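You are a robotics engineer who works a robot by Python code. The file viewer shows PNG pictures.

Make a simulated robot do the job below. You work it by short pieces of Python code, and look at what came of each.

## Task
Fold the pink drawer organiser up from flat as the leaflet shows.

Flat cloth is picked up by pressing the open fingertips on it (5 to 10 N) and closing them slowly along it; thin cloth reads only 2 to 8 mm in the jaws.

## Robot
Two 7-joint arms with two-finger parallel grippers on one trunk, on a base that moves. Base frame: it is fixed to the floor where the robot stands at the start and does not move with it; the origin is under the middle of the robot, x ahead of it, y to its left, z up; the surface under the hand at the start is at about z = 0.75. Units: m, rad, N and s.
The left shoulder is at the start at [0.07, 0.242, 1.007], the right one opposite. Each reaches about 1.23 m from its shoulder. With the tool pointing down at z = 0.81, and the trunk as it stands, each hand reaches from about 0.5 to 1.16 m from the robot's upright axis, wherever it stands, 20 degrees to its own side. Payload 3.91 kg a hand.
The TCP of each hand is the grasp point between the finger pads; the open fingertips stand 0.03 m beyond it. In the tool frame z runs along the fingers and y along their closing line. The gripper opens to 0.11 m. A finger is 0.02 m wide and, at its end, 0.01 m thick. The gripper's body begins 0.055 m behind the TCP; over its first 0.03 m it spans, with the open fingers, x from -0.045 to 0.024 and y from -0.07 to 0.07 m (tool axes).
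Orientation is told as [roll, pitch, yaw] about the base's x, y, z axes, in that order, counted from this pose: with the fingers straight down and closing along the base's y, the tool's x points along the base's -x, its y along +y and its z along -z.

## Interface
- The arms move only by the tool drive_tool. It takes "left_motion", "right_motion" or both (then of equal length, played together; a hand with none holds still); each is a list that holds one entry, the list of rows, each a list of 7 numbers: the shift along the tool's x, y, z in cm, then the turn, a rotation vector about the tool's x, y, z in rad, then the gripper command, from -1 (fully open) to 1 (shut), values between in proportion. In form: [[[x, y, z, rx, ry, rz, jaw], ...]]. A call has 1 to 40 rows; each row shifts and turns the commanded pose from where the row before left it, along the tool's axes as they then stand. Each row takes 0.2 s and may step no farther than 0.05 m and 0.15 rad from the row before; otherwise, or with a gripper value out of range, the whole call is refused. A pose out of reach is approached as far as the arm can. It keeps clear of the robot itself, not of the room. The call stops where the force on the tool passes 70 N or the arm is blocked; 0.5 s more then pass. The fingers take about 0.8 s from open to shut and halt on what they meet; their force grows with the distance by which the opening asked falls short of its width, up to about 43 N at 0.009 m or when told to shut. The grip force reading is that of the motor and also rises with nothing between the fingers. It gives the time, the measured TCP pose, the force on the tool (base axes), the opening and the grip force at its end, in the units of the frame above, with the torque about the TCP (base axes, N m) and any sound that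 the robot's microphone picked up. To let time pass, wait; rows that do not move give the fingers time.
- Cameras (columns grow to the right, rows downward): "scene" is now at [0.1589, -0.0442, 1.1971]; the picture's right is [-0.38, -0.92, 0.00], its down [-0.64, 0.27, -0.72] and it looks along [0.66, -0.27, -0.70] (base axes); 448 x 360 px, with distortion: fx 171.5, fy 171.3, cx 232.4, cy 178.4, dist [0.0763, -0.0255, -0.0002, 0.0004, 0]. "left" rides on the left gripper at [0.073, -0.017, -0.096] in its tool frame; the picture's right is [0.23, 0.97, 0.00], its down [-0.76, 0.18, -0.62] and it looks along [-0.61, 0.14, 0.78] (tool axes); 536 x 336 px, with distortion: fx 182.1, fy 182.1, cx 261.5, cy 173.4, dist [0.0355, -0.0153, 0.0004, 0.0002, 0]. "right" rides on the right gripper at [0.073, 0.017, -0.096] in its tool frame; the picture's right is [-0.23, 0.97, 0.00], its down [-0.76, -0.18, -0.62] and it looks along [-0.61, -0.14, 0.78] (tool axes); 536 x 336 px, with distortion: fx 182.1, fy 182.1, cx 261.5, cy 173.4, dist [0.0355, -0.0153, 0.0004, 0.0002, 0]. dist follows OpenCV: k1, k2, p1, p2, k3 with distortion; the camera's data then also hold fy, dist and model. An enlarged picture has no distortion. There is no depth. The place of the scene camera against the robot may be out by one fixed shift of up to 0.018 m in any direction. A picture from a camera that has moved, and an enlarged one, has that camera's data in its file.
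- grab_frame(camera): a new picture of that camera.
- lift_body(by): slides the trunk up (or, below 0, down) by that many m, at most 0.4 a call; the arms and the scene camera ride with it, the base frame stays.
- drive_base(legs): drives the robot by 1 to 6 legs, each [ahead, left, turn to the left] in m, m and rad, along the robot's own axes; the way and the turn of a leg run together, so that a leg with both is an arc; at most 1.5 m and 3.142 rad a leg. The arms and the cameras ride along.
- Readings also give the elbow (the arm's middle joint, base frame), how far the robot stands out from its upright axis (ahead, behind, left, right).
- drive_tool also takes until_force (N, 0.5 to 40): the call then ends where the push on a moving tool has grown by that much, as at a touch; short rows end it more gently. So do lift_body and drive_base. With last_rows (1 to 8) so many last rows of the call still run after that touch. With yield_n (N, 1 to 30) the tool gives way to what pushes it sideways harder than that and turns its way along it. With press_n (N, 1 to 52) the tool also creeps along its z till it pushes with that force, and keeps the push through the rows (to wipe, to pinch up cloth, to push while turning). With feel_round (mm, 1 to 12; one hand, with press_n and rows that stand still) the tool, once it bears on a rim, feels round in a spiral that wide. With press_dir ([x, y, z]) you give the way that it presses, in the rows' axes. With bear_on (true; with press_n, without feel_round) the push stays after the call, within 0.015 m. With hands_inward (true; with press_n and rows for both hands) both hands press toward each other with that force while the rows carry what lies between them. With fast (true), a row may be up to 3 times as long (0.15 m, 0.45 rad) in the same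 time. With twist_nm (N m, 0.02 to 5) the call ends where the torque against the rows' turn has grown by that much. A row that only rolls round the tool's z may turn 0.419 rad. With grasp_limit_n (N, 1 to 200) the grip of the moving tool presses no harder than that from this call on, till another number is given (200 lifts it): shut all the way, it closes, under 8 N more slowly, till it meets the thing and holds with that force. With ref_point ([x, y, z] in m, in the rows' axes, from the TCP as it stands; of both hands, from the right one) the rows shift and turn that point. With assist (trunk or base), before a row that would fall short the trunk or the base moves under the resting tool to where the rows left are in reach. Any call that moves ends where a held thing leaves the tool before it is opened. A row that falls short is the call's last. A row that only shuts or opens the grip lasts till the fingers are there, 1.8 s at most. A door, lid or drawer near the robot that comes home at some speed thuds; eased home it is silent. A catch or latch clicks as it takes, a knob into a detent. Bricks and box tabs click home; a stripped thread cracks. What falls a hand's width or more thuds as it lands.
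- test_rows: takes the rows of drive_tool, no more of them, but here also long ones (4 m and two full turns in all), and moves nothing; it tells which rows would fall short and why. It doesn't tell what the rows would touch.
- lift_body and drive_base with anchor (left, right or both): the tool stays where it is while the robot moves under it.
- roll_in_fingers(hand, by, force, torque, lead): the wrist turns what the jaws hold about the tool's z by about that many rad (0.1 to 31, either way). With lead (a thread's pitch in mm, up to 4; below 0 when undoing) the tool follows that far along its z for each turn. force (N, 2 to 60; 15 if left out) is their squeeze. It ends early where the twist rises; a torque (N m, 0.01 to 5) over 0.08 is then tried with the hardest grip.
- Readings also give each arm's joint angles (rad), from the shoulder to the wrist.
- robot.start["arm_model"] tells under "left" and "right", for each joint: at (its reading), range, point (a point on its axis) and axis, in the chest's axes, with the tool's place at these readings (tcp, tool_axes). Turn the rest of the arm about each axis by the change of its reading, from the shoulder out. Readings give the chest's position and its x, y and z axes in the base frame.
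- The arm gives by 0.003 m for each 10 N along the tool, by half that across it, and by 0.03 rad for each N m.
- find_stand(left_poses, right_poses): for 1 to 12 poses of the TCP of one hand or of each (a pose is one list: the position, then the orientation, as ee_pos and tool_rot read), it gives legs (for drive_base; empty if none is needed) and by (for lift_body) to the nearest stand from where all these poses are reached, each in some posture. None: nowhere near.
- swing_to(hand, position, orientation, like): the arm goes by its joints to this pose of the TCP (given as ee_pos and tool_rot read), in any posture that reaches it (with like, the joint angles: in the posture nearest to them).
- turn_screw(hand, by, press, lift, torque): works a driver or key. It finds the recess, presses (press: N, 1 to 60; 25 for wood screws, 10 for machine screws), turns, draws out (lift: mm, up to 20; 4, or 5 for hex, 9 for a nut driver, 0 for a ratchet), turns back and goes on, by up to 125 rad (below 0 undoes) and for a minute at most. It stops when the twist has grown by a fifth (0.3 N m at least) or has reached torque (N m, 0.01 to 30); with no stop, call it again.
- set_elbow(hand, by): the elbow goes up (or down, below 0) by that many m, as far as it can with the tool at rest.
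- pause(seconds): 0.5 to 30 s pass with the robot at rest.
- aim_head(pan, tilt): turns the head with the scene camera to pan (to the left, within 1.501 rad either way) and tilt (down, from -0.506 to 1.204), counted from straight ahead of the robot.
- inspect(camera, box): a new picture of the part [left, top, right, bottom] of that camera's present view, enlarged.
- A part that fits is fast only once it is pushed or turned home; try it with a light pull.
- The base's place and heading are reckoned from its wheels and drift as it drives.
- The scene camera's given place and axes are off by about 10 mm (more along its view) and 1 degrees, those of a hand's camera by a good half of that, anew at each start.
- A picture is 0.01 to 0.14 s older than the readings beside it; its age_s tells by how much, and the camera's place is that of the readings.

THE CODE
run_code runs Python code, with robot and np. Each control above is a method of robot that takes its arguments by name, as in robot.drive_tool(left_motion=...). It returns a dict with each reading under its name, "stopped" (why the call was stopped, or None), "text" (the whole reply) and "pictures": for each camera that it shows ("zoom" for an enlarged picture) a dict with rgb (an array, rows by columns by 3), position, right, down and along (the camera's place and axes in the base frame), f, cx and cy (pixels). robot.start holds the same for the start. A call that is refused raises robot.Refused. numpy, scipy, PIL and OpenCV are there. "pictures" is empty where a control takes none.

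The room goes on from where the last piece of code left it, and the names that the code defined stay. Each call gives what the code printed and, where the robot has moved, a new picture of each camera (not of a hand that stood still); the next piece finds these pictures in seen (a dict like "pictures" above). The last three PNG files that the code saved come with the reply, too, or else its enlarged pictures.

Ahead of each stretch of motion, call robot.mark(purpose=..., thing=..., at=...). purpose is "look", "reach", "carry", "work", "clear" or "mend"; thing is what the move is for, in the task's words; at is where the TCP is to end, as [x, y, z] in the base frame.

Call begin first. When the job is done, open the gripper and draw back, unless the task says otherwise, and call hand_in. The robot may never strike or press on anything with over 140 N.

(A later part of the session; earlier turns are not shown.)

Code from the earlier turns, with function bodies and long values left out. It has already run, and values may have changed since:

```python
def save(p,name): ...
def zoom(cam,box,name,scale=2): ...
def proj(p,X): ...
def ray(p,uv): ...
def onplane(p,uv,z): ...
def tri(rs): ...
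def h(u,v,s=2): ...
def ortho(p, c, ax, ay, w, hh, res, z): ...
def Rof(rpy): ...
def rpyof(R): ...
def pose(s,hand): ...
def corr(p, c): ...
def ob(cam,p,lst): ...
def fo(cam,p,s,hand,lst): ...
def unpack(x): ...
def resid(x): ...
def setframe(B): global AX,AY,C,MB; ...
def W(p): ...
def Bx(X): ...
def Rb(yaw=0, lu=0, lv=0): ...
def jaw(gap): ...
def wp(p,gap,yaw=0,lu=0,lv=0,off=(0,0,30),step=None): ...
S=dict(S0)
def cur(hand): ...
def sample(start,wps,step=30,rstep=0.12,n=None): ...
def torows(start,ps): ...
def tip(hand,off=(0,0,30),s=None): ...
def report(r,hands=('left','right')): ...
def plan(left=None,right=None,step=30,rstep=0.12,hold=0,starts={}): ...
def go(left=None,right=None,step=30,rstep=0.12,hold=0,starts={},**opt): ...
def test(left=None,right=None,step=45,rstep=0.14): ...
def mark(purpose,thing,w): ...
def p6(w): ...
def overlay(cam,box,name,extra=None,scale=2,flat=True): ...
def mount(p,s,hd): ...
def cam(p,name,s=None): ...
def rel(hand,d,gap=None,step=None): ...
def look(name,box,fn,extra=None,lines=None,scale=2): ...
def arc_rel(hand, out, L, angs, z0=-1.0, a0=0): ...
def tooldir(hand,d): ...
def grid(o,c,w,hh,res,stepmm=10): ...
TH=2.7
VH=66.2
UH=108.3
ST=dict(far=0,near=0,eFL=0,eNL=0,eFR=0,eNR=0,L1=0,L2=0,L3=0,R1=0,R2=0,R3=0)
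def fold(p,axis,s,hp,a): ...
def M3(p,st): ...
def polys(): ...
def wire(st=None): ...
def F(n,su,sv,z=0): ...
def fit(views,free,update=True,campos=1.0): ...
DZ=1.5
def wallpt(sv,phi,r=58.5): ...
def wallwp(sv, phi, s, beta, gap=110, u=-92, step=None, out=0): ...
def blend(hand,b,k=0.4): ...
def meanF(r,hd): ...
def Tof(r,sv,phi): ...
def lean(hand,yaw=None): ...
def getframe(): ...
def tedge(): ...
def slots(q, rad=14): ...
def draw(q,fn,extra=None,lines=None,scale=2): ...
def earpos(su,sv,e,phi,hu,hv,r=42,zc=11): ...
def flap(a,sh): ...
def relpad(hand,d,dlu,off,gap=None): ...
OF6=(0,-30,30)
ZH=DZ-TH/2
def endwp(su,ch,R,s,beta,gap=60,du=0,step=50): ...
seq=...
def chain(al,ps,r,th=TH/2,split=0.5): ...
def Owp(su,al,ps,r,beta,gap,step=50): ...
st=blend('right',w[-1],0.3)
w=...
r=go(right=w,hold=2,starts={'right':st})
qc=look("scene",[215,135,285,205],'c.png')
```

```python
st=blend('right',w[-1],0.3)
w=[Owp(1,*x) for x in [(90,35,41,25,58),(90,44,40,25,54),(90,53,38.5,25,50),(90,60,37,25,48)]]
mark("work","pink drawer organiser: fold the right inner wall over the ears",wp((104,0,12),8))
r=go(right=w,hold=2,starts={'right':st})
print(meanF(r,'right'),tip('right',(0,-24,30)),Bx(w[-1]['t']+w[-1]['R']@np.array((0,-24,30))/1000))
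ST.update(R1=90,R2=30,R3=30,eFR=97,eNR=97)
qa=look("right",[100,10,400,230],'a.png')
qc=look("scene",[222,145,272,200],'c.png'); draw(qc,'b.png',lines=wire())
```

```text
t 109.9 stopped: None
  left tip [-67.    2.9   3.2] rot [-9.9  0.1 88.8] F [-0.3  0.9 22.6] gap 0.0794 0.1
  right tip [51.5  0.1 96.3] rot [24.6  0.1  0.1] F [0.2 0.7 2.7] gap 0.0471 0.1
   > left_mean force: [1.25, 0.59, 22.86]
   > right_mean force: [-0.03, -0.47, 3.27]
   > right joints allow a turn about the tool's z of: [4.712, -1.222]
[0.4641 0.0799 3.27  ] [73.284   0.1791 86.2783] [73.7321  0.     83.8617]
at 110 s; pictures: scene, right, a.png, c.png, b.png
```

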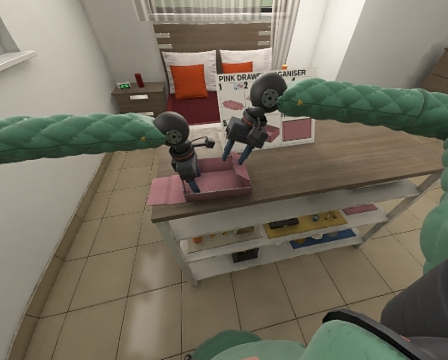

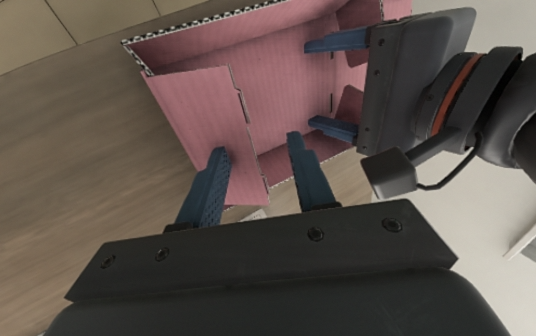

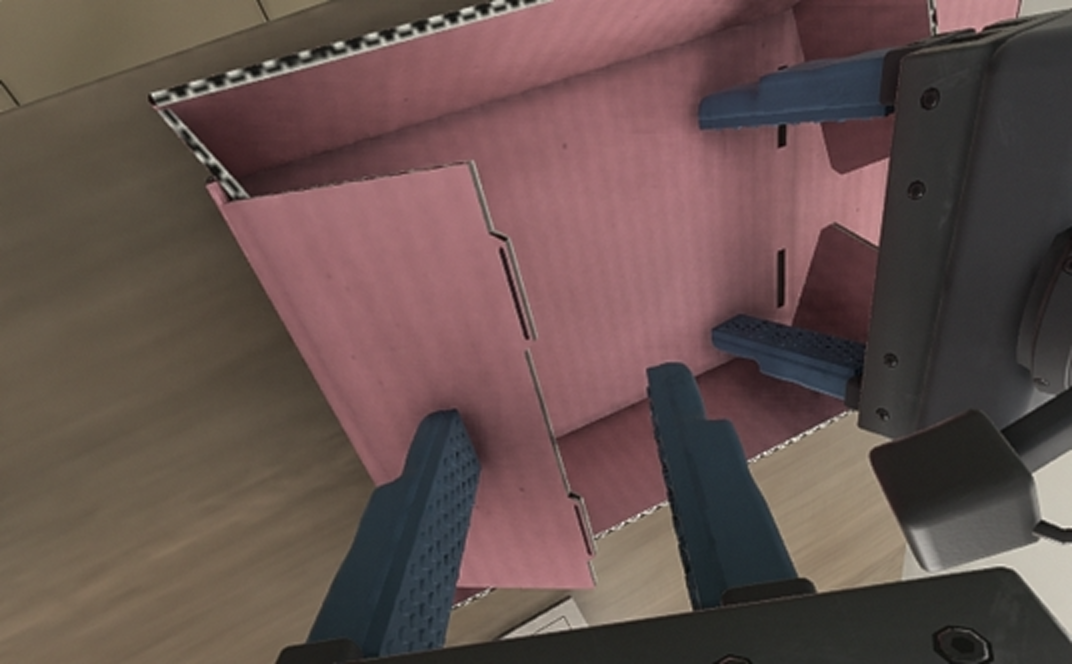

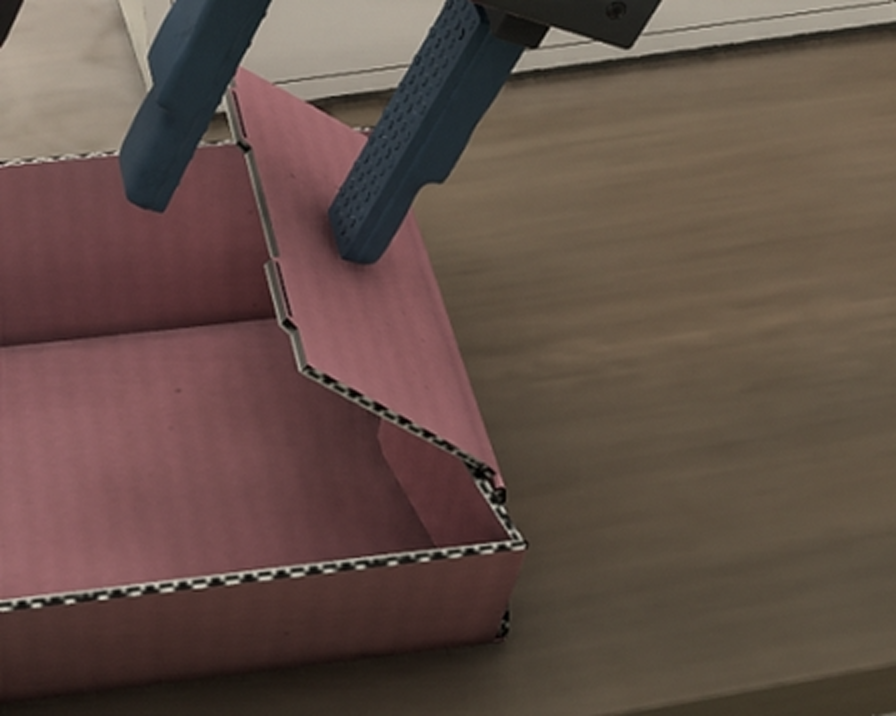

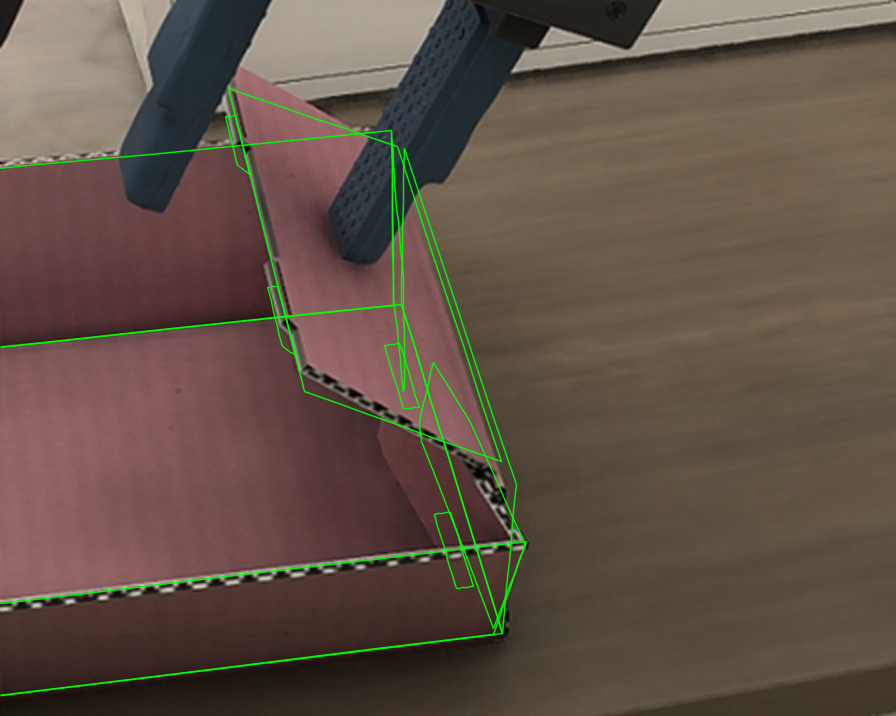

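```python
ST.update(R1=92,R2=27,R3=27,eNR=105)
s=fit([(qa,[((229.7,-60.7,-TH),(467,163)),((229.7,60.7,-TH),(592,588)),((167.5,-67.8,-TH),(206,184)),(F('W',1,-1),(165,103))]),
(qc,[((229.7,-60.7,-TH),(306,364)),((229.7,60.7,-TH),(238,67)),((167.5,-67.8,-TH),(507,486)),((167.8,-73.5,0),(377,433)),(F('W',1,-1),(522,541))])],['R1','R2','R3','eNR','near'],update=False)
st_=dict(ST,**dict(zip(['R1','R2','R3','eNR','near'],s.x[3:8])))
sh_=s.x[8:11]+np.r_[s.x[:2],0]
print(M3((229.7,0,-TH),st_)+sh_,M3((173.4,0,-TH),st_)+sh_,tip('right',(0,-23.5,30)))
```

```text
shift [-1.07  1.04 -0.8 ] {'R1': (np.float64(93.5), np.float64(0.3)), 'R2': (np.float64(14.0), np.float64(6.2)), 'R3': (np.float64(36.9), np.float64(6.8)), 'eNR': (np.float64(107.5), np.float64(0.5)), 'near': (np.float64(71.9), np.float64(0.3))} cam [-0.7 -0.3  0.5  0.7  0.3 -0.1] rms 0.84 2.2
[55.8141  0.7433 97.6172] [101.6235   0.7433  64.8881] [72.8295  0.1783 86.4867]
at 110 s; pictures: none, as the robot has not moved
```

```python
st=dict(w[-1]); st['t']=st['t']+MB@np.array([-0.0004,0,0.001])
w=[Owp(1,*x) for x in [(91,59,36,24,48),(89.5,65,36,22,48),(88,72,36,18,48)]]
r=go(right=w,hold=2,starts={'right':st})
print(meanF(r,'right'),tip('right',(0,-24,30)),Bx(w[-1]['t']+w[-1]['R']@np.array((0,-24,30))/1000))
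ST.update(R1=90,R2=34,R3=34,eFR=97,eNR=97)
qa=look("right",[100,10,400,230],'a.png')
qc=look("scene",[222,145,272,200],'c.png'); draw(qc,'b.png',lines=wire())
```

```text
t 111.1 stopped: None
  left tip [-67.    2.9   3.2] rot [-9.9  0.1 88.8] F [-1.8  1.3 23. ] gap 0.0794 0.1
  right tip [51.2  1.  85.4] rot [17.9 -0.1  0. ] F [-0.1 -0.8  3.2] gap 0.0473 0.1
   > left_mean force: [0.16, 1.14, 23.42]
   > right_mean force: [-0.23, -0.74, 3.57]
   > right joints allow a turn about the tool's z of: [4.712, -1.222]
[ 0.7732 -0.052   3.57  ] [74.0261  1.025  78.0334] [73.3956 -0.     77.5015]
at 111 s; pictures: scene, right, a.png, c.png, b.png
```

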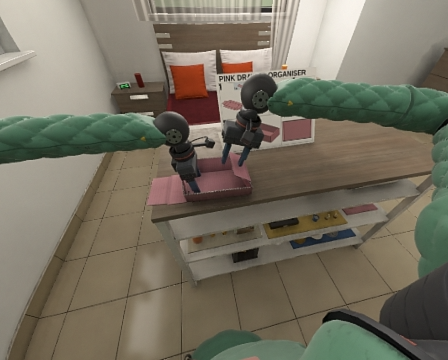

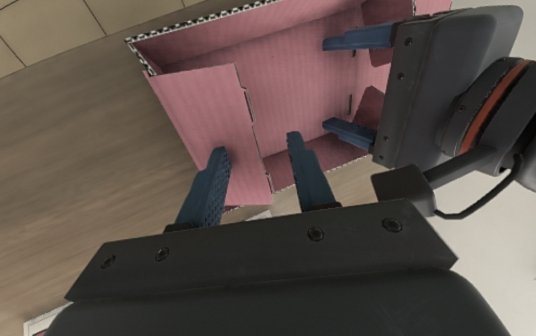

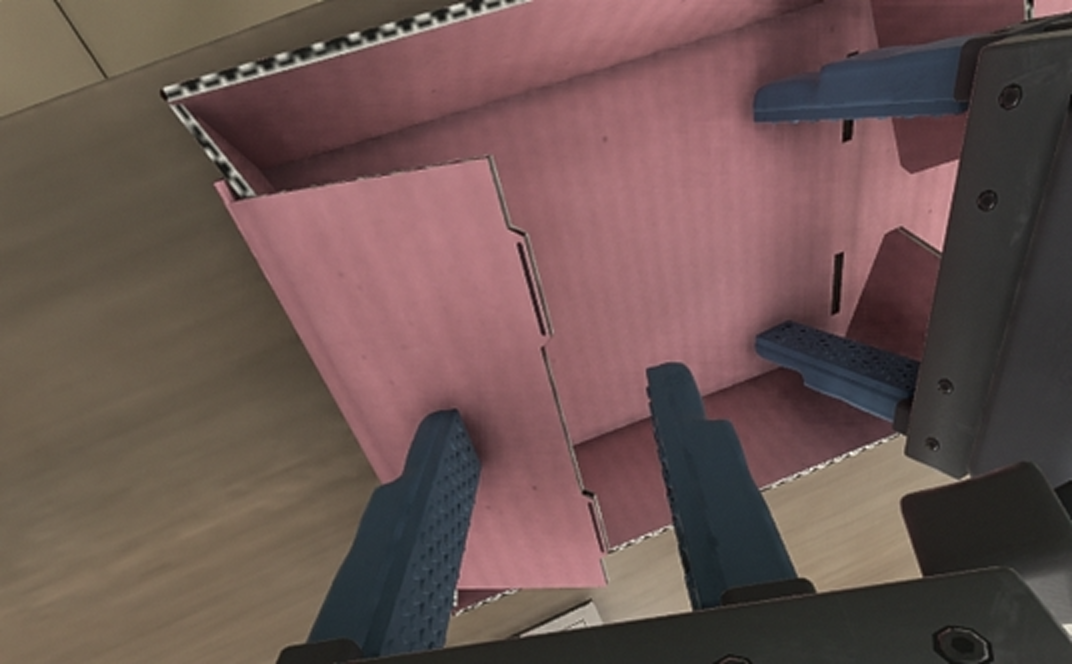

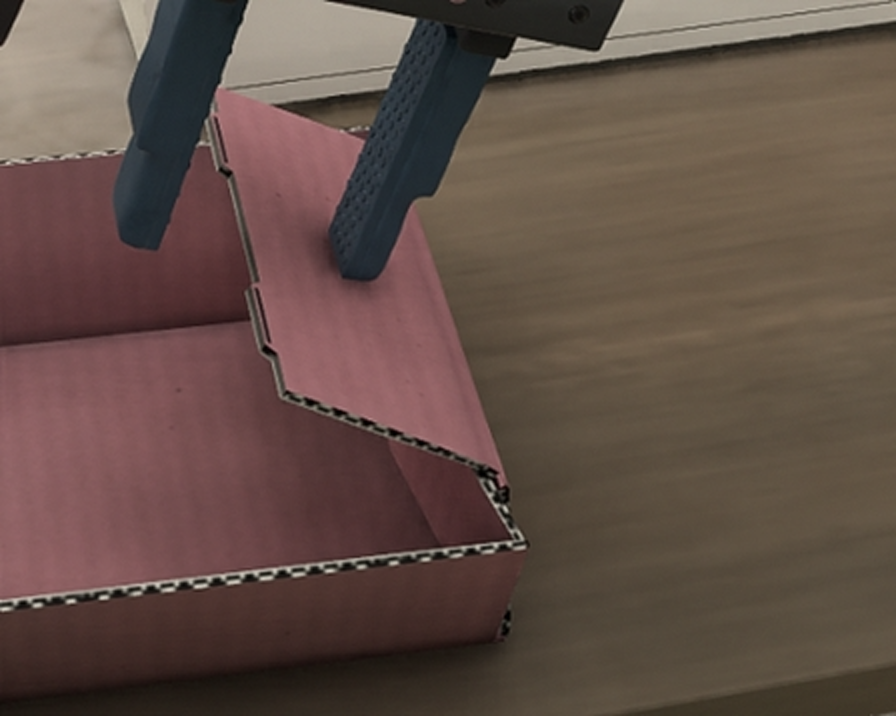

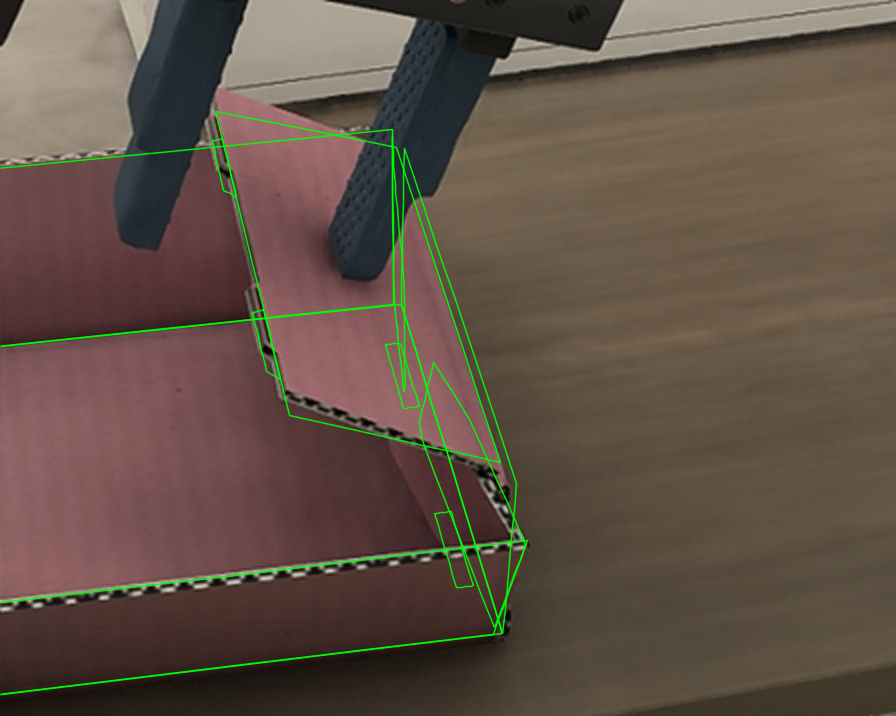

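```python
r=go(right=[rel('right',(0,0,-5),step=50),rel('right',(0,0,-9.5),step=50)],hold=2)
print(meanF(r,'right'),tip('right',(0,-24,30)))
ST.update(R1=91,R2=40,R3=40,eFR=102,eNR=102)
qa=look("right",[100,10,400,230],'a.png')
qc=look("scene",[222,145,272,200],'c.png'); draw(qc,'b.png',lines=wire())
```

```text
t 112.0 stopped: None
  left tip [-66.9   2.9   3.2] rot [-10.    0.1  88.8] F [ 0.6  1.4 22.6] gap 0.0794 0.0
  right tip [49.2 -1.3 78.8] rot [17.9 -0.   0.1] F [-1.2 -0.9  9.1] gap 0.0467 0.0
   > left_mean force: [1.53, -0.3, 22.57]
   > right_mean force: [-0.44, 2.08, 9.54]
   > right joints allow a turn about the tool's z of: [4.712, -1.222]
[-1.9211 -0.9107  9.54  ] [72.0121 -1.2924 71.4334]
at 112 s; pictures: scene, right, a.png, c.png, b.png
```

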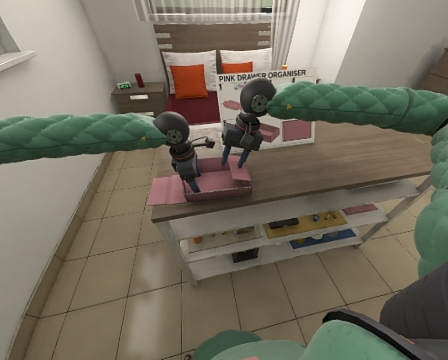

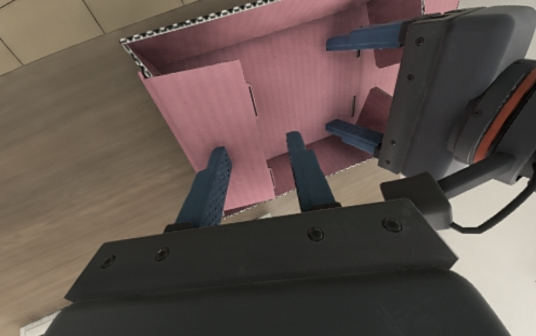

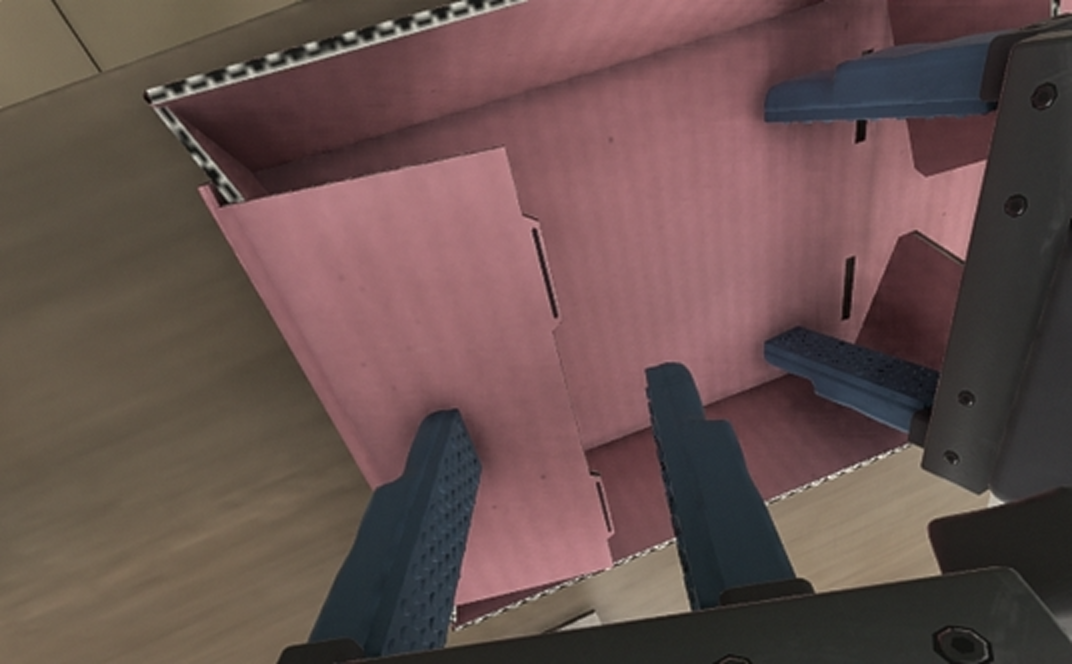

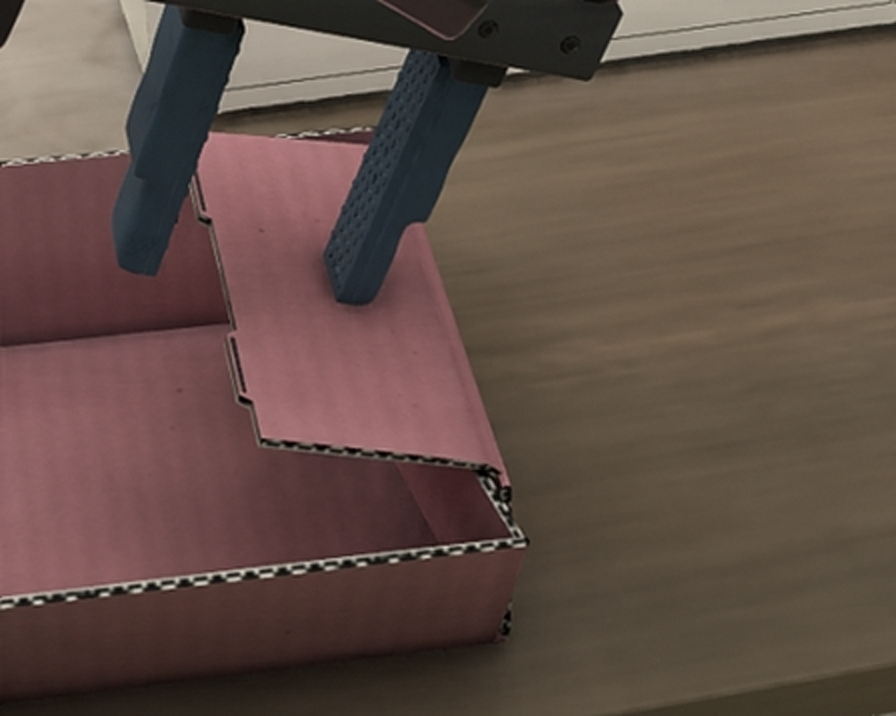

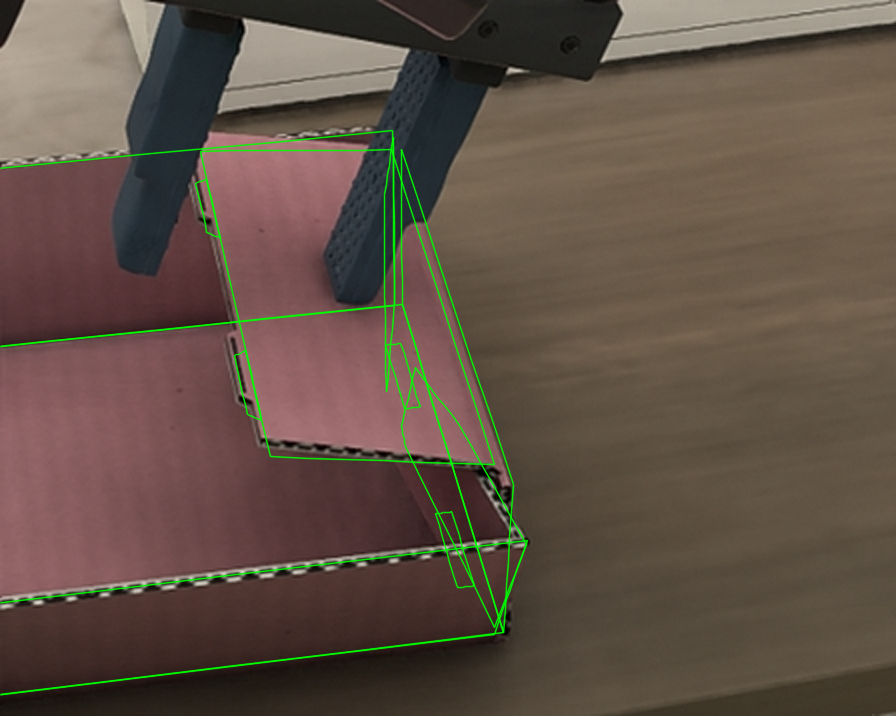

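```python
def Iwp(su,x,z,beta,gap,step=50): return wp((su*x,0,z),gap,lu=su*beta,off=(0,su*gap/2,30),step=step)
def Oxy(su,x,z,beta,gap,step=50): return wp((su*x,0,z),gap,lu=su*beta,off=(0,-su*gap/2,30),step=step)
st=Oxy(1,73.0,68.0,18,48)
w=[Oxy(1,73,68.5,18,38),Oxy(1,73,68.5,18,27),Oxy(1,73,68.5,18,17),Oxy(1,73,68.5,17,12),Oxy(1,73,68.5,13,12),Iwp(1,61,69.5,9,12),Iwp(1,61,67,7,12),Iwp(1,61,65,5,12)]
kw,_=plan(right=w,starts={'right':st}); t_=robot.test_rows(**kw)['text']; print(t_)
if 'every row' in t_:
    r=go(right=w,hold=3,starts={'right':st})
    print(meanF(r,'right'),tip('right',(0,6,30)),r['right_torque'])
qa=look("right",[100,10,400,230],'a.png')
qc=look("scene",[222,145,272,200],'c.png')
qb=look("scene",[170,100,290,210],'b.png')
```

```text
every row is in reach
t 114.3 stopped: None
  left tip [-67.    2.9   3.2] rot [-9.9  0.1 88.9] F [-0.4  1.1 22.7] gap 0.0794 0.0
  right tip [65.9  0.2 65.7] rot [ 5.1 -0.  -0. ] F [-1.1 -1.2  7.8] gap 0.012 0.1
   > left_mean force: [0.72, 0.46, 22.29]
   > right_mean force: [0.75, 1.37, 8.33]
   > right joints allow a turn about the tool's z of: [4.538, -1.222]
[-1.5067  0.4116  8.33  ] [59.9646  0.1769 66.2042] [-0.05, 0.06, -0.06]
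at 114 s; pictures: scene, right, a.png, c.png, b.png
```

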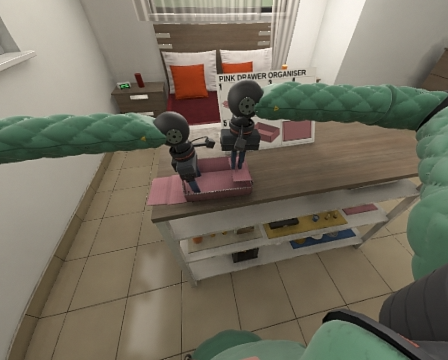

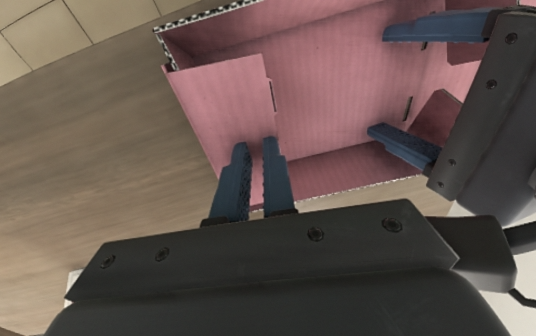

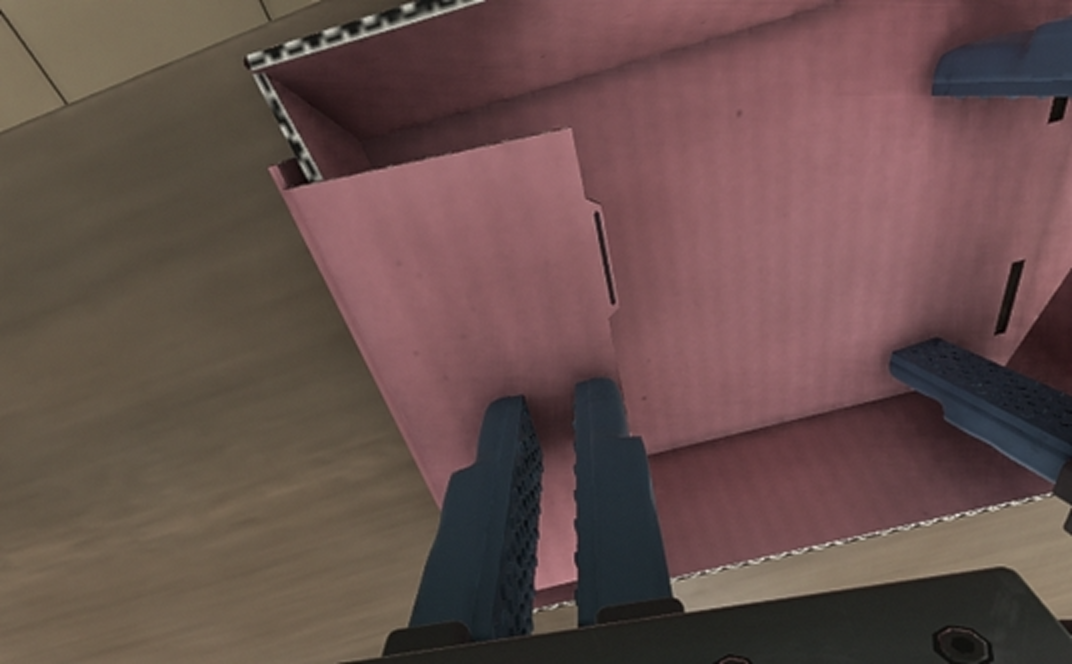

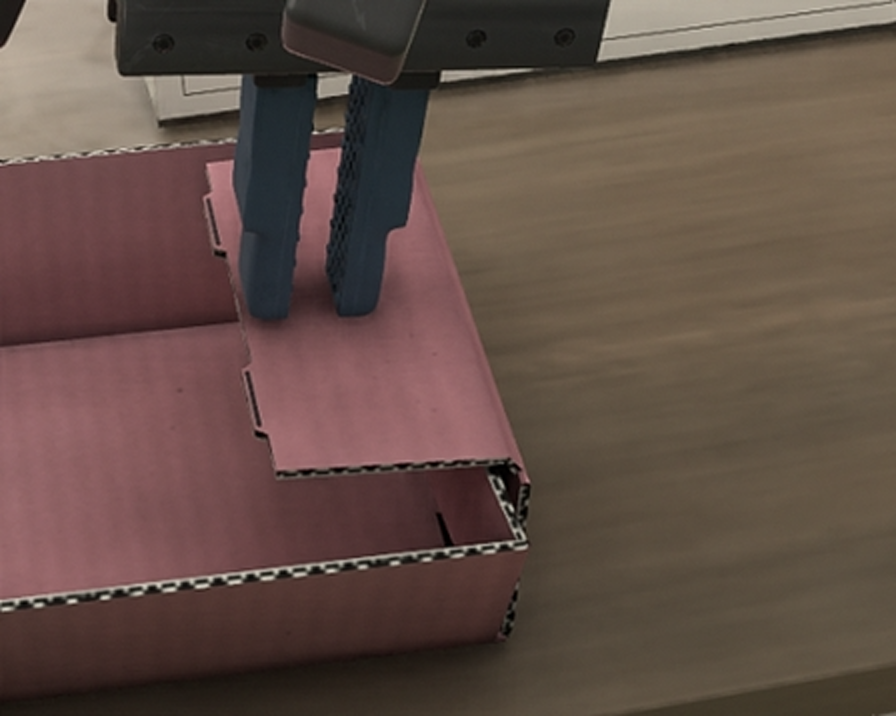

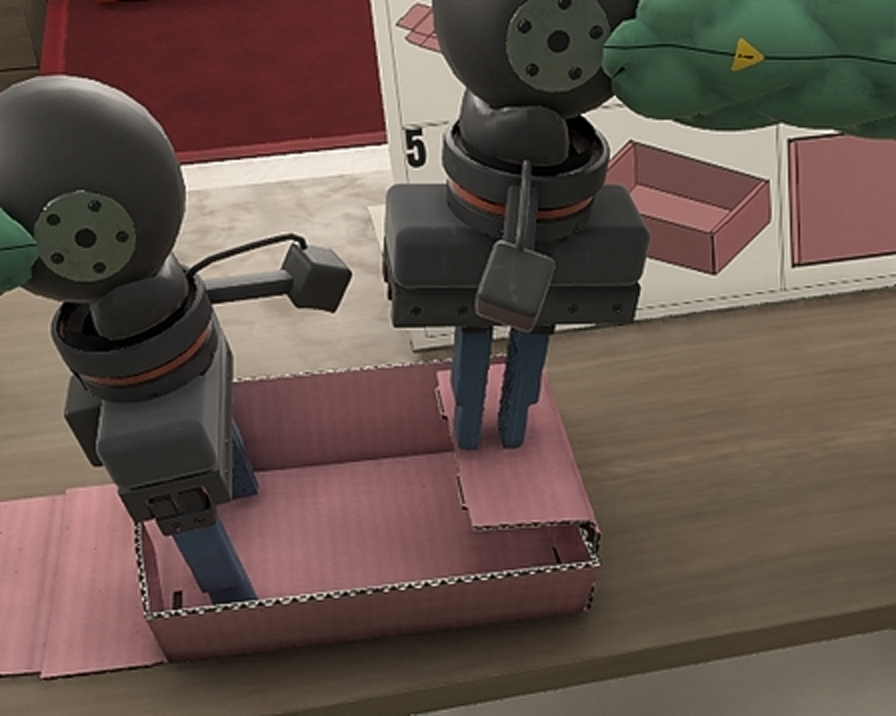

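```python
st=w[-1]; Rcmd=Iwp(1,60.5,71,7,12)
mark("mend","pink drawer organiser: ease the right inner wall off the ears",Rcmd)
r=go(right=[Iwp(1,60.7,68,6,12),Rcmd],hold=2,starts={'right':st}); print(meanF(r,'right'))
stl=cur('left'); stl['t']=stl['t']+np.array([0,0,-0.0066])
wl=[wp((-68,3,8),80,yaw=90,lu=-10,step=12),wp((-75,2,35),66,yaw=90,lu=-10),wp((-84,1,64),52,yaw=90,lu=-7),wp((-98,0,73),44,yaw=90,lu=-3),wp((-112,0,68),42,yaw=90,step=16)]
kw,_=plan(left=wl,starts={'left':stl}); t_=robot.test_rows(**kw)['text']; print(t_)
if 'every row' in t_:
    mark("reach","pink drawer organiser: tops of the left ears",wl[-1])
    r=go(left=wl,hold=2,starts={'left':stl}); print(meanF(r,'right'))
qa=look("left",[120,40,420,230],'a.png')
qc=look("scene",[165,135,275,210],'c.png')
```

```text
t 115.2 stopped: None
  left tip [-66.9   2.9   3.2] rot [-9.9  0.1 88.9] F [-1.4  0.5 22.6] gap 0.0794 0.0
  right tip [66.3  0.5 69.2] rot [ 6.8 -0.2  0. ] F [ 0.5 -0.3  0. ] gap 0.0121 0.0
   > left_mean force: [0.28, 0.6, 22.66]
   > right_mean force: [0.03, -0.28, 1.18]
   > right joints allow a turn about the tool's z of: [4.712, -1.222]
[0.2654 0.0942 1.18  ]
every row is in reach
t 116.7 stopped: None
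  left tip [-112.3   -1.6   66.2] rot [ 0.1  0.1 90.3] F [0.1 0.8 0.3] gap 0.0434 0.2
  right tip [65.8 -0.9 70.7] rot [ 6.8 -0.2  0. ] F [-0.2 -0.7  2.1] gap 0.0121 0.1
   > left_mean force: [-0.36, 1.06, 0.28]
   > right_mean force: [-0.58, 0.14, 1.91]
   > left joints allow a turn about the tool's z of: [2.793, -3.84]
[-0.0016 -0.5967  1.91  ]
at 117 s; pictures: scene, right, left, a.png, c.png
```

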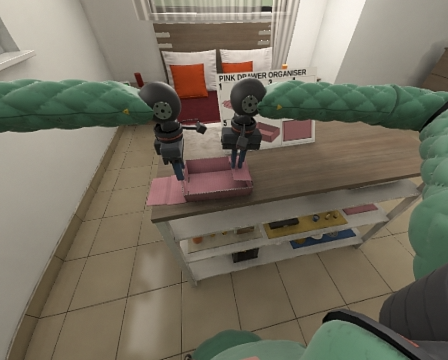

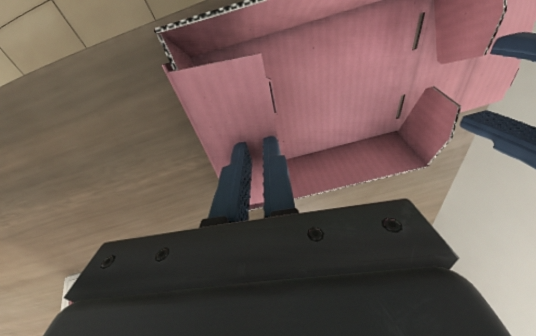

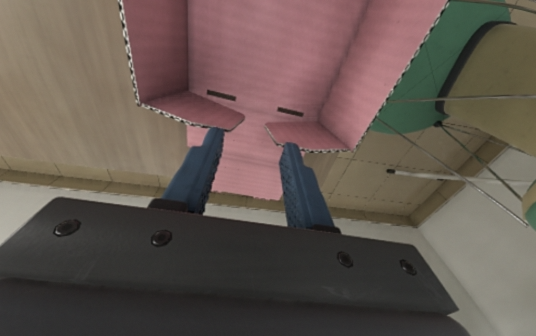

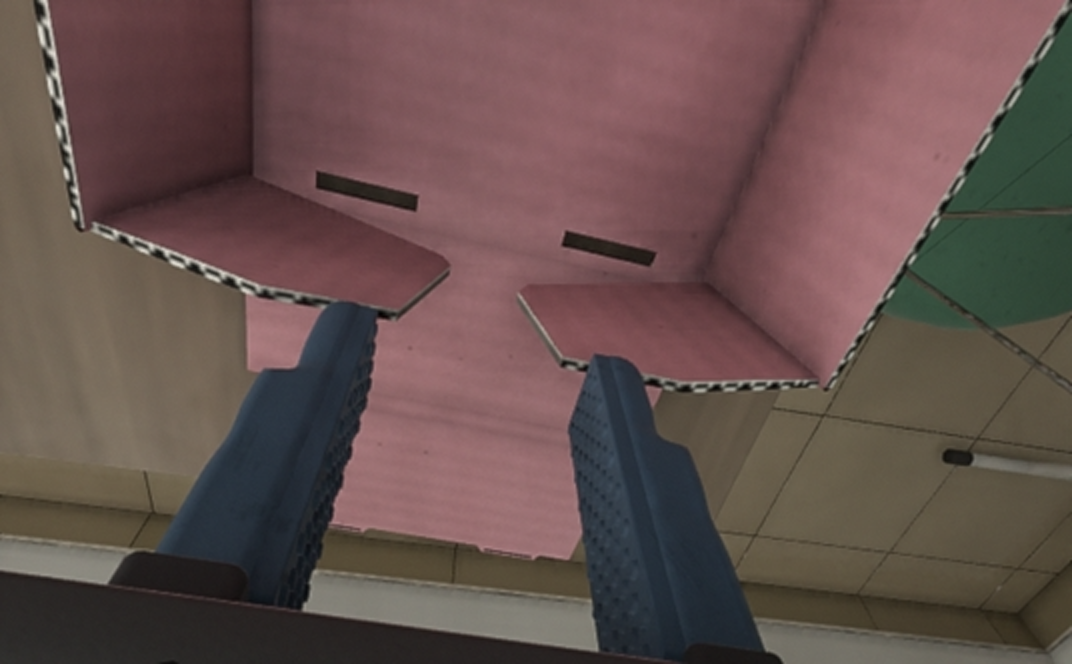

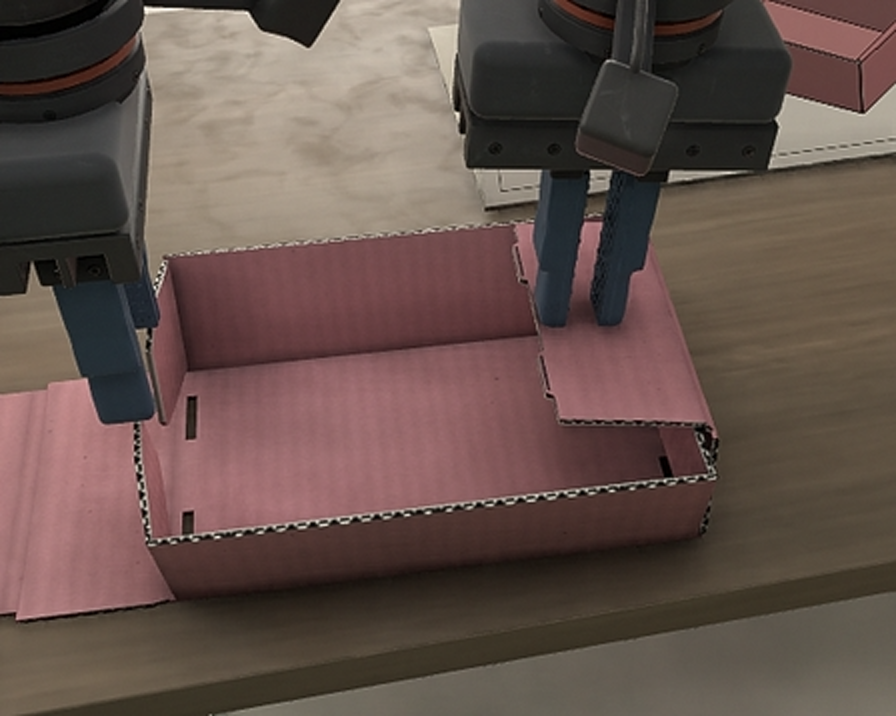

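```python
s=fit([(qa,[(F('so',-1,1),(316,180)),(F('si',-1,1),(418,203)),(F('si',-1,-1),(564,238)),(F('so',-1,-1),(654,259)),(F('W',-1,1),(85,227)),(F('W',-1,-1),(823,386)),(F('A',-1,1),(396,312)),(F('A',-1,-1),(561,358)),((-167.8,-73.5,0),(519,292)),((-167.8,73.5,0),(449,267))]),
(qc,[(F('so',-1,1),(191,396)),(F('si',-1,1),(190,439)),(F('si',-1,-1),(188,511)),(F('W',-1,1),(165,259)),(F('W',1,-1),(714,472)),(F('si',1,-1),(664,457)),((229.7,-60.7,-TH),(560,419)),((229.7,60.7,-TH),(514,224)),((167.5,-67.8,-TH),(718,438))])],['far','near','eFL','eNL','R1','R2','R3'])
for sv in (1,-1): print(M3(F('A',-1,sv,-1.35),ST),M3(F('B',-1,sv,-1.35),ST))
print(tip('left'),tip('right',(0,6,30)))
```

```text
shift [-0.   -0.79 -0.11] {'far': (np.float64(72.1), np.float64(0.4)), 'near': (np.float64(72.5), np.float64(0.3)), 'eFL': (np.float64(85.9), np.float64(0.3)), 'eNL': (np.float64(83.3), np.float64(0.4)), 'R1': (np.float64(89.5), np.float64(0.7)), 'R2': (np.float64(35.3), np.float64(10.3)), 'R3': (np.float64(47.9), np.float64(10.6))} cam [ 0.9 -0.5 -0.5 -0.9  0.5 -0.1] rms 0.74 2.2
[-109.9351   19.5651   56.3379] [-108.1402   47.6765   61.5711]
[-112.7609  -19.4335   55.9435] [-109.8224  -47.4063   61.3977]
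[-112.2574   -1.0313   66.1522] [59.8105  0.0174 71.3674]
at 117 s; pictures: none, as the robot has not moved
```

```python
def earpress(phi):
    a=np.radians(phi); v=VH+44.3*np.cos(a)-54.7*np.sin(a); z=44.3*np.sin(a)+54.7*np.cos(a)+ZH
    return wp((-110.5,0,z-0.03*(phi-72)),max(13,2*(v-8)),yaw=90,step=50)
wl2=[wp((-111,0,62),41,yaw=90)]+[earpress(p) for p in (72,74,76,78,80,82,84,86,88,89)]
mark("work","pink drawer organiser: hold the long walls upright by the left ears",wl2[-1])
r=go(left=wl2,hold=3,starts={'left':blend('left',wl[-1],0.7)}); print(meanF(r,'left'),meanF(r,'right'))
ST.update(far=89,near=89)
qa=look("left",[120,40,420,230],'a.png',lines=wire())
qb=look("right",[100,10,400,230],'b.png')
qc=look("scene",[165,135,275,210],'c.png')
```

```text
t 119.6 stopped: None
  left tip [-110.1    0.7   51.6] rot [-0.  -0.2 89.8] F [-1.9 -1.6 18.8] gap 0.0111 0.1
  right tip [65.8 -0.1 70.5] rot [ 6.8 -0.3  0.1] F [ 0.4 -0.1  1.6] gap 0.0121 0.0
   > left_mean force: [-0.35, 2.66, 18.91]
   > right_mean force: [0.29, 0.31, 1.48]
   > left joints allow a turn about the tool's z of: [2.793, -3.84]
[-2.5043 -0.9626 18.91  ] [-0.3692  0.2094  1.48  ]
at 120 s; pictures: scene, left, a.png, b.png, c.png
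```

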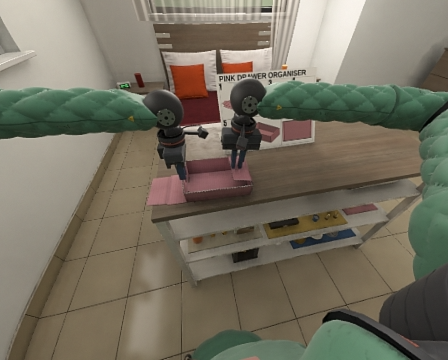

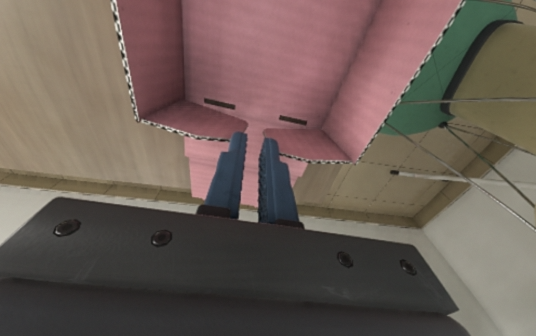

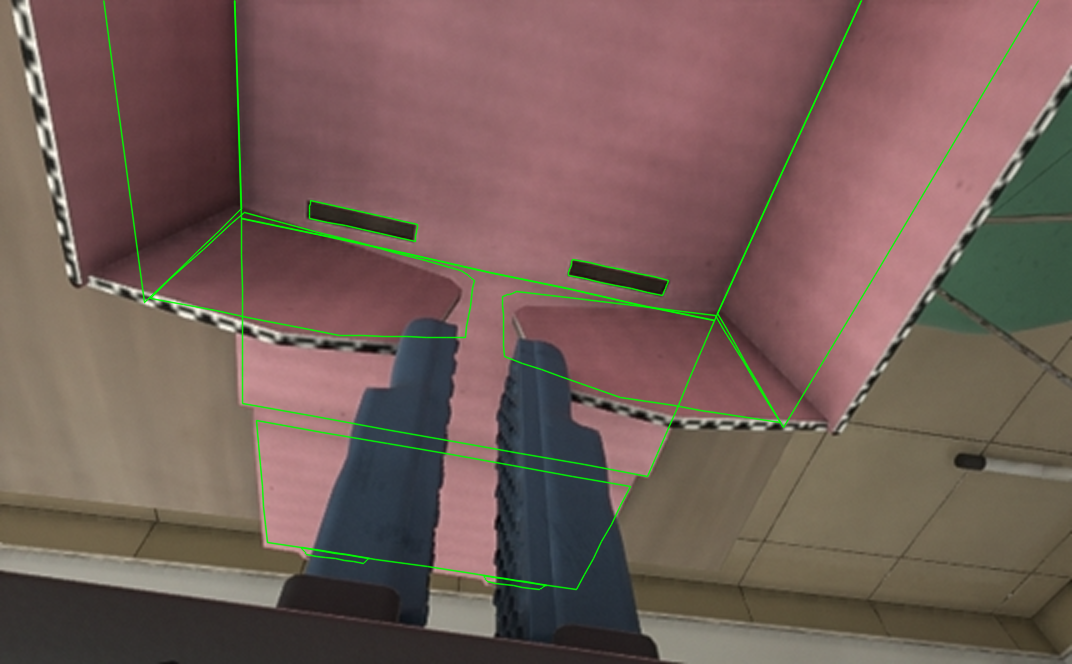

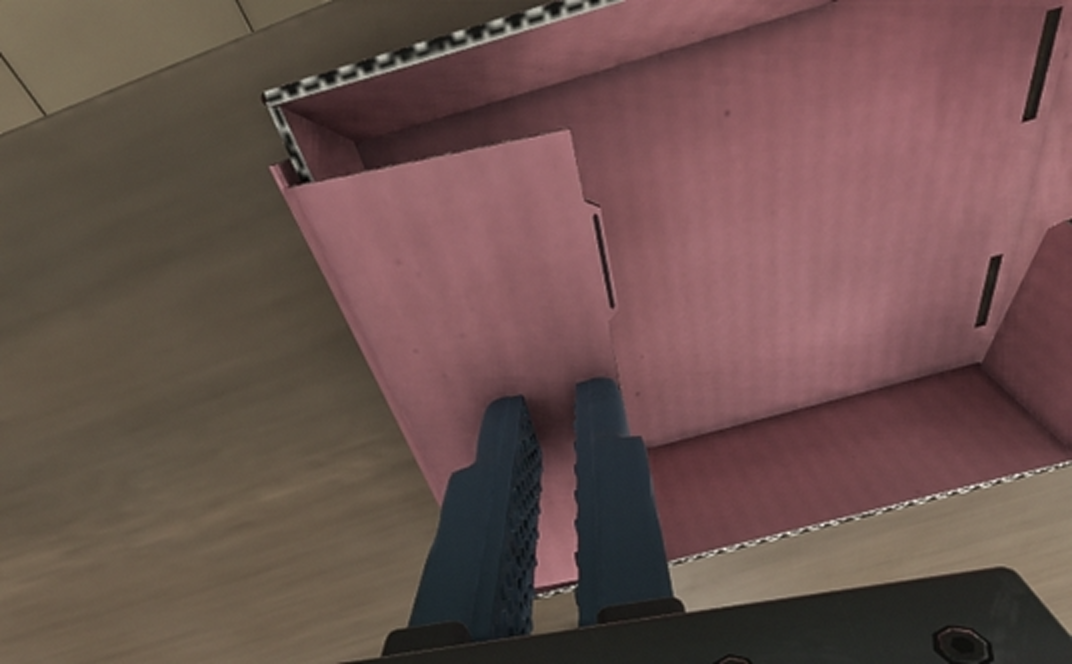

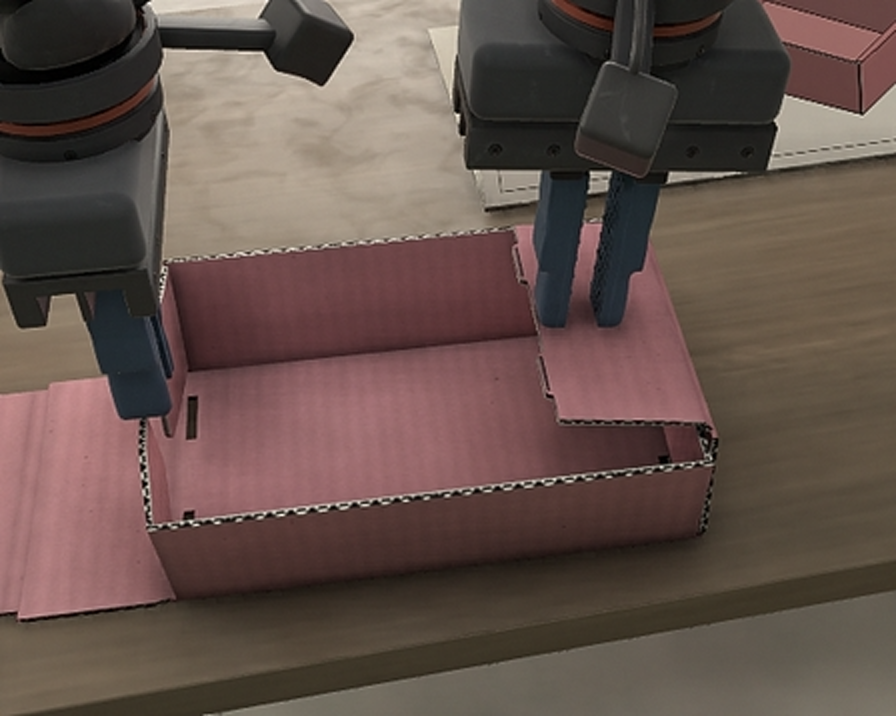

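```python
stl=dict(wl2[-1]); stl['t']=stl['t']+np.array([0,0,0.001])
E2=lambda z,g: wp((-110.5,0,z),g,yaw=90,step=50)
wl3=[E2(51,13),E2(55,17),E2(56.5,26),E2(56.5,35),E2(56,35),E2(54,35),E2(52.5,35)]
mark("mend","pink drawer organiser: hold the long walls upright by the left ears",E2(47,19))
r=go(left=wl3,hold=2,starts={'left':stl}); print(meanF(r,'left'),meanF(r,'right'))
ST.update(far=82,near=82)
qa=look("left",[120,40,420,230],'a.png',lines=wire())
qb=look("right",[380,0,536,200],'b.png')
```

```text
t 121.5 stopped: None
  left tip [-112.4    0.9   56.4] rot [-0.5 -0.1 89.6] F [-0.1 -0.8 17. ] gap 0.034 0.1
  right tip [65.9 -0.1 70.6] rot [ 6.8 -0.3  0.1] F [0.3 0.2 1.6] gap 0.0121 0.0
   > left_mean force: [-1.87, 0.19, 15.63]
   > right_mean force: [0.6, 0.05, 1.6]
   > left joints allow a turn about the tool's z of: [2.618, -3.84]
[ 0.2527 -1.8626 15.63  ] [-0.189   0.5717  1.6   ]
at 122 s; pictures: scene, left, a.png, b.png
```

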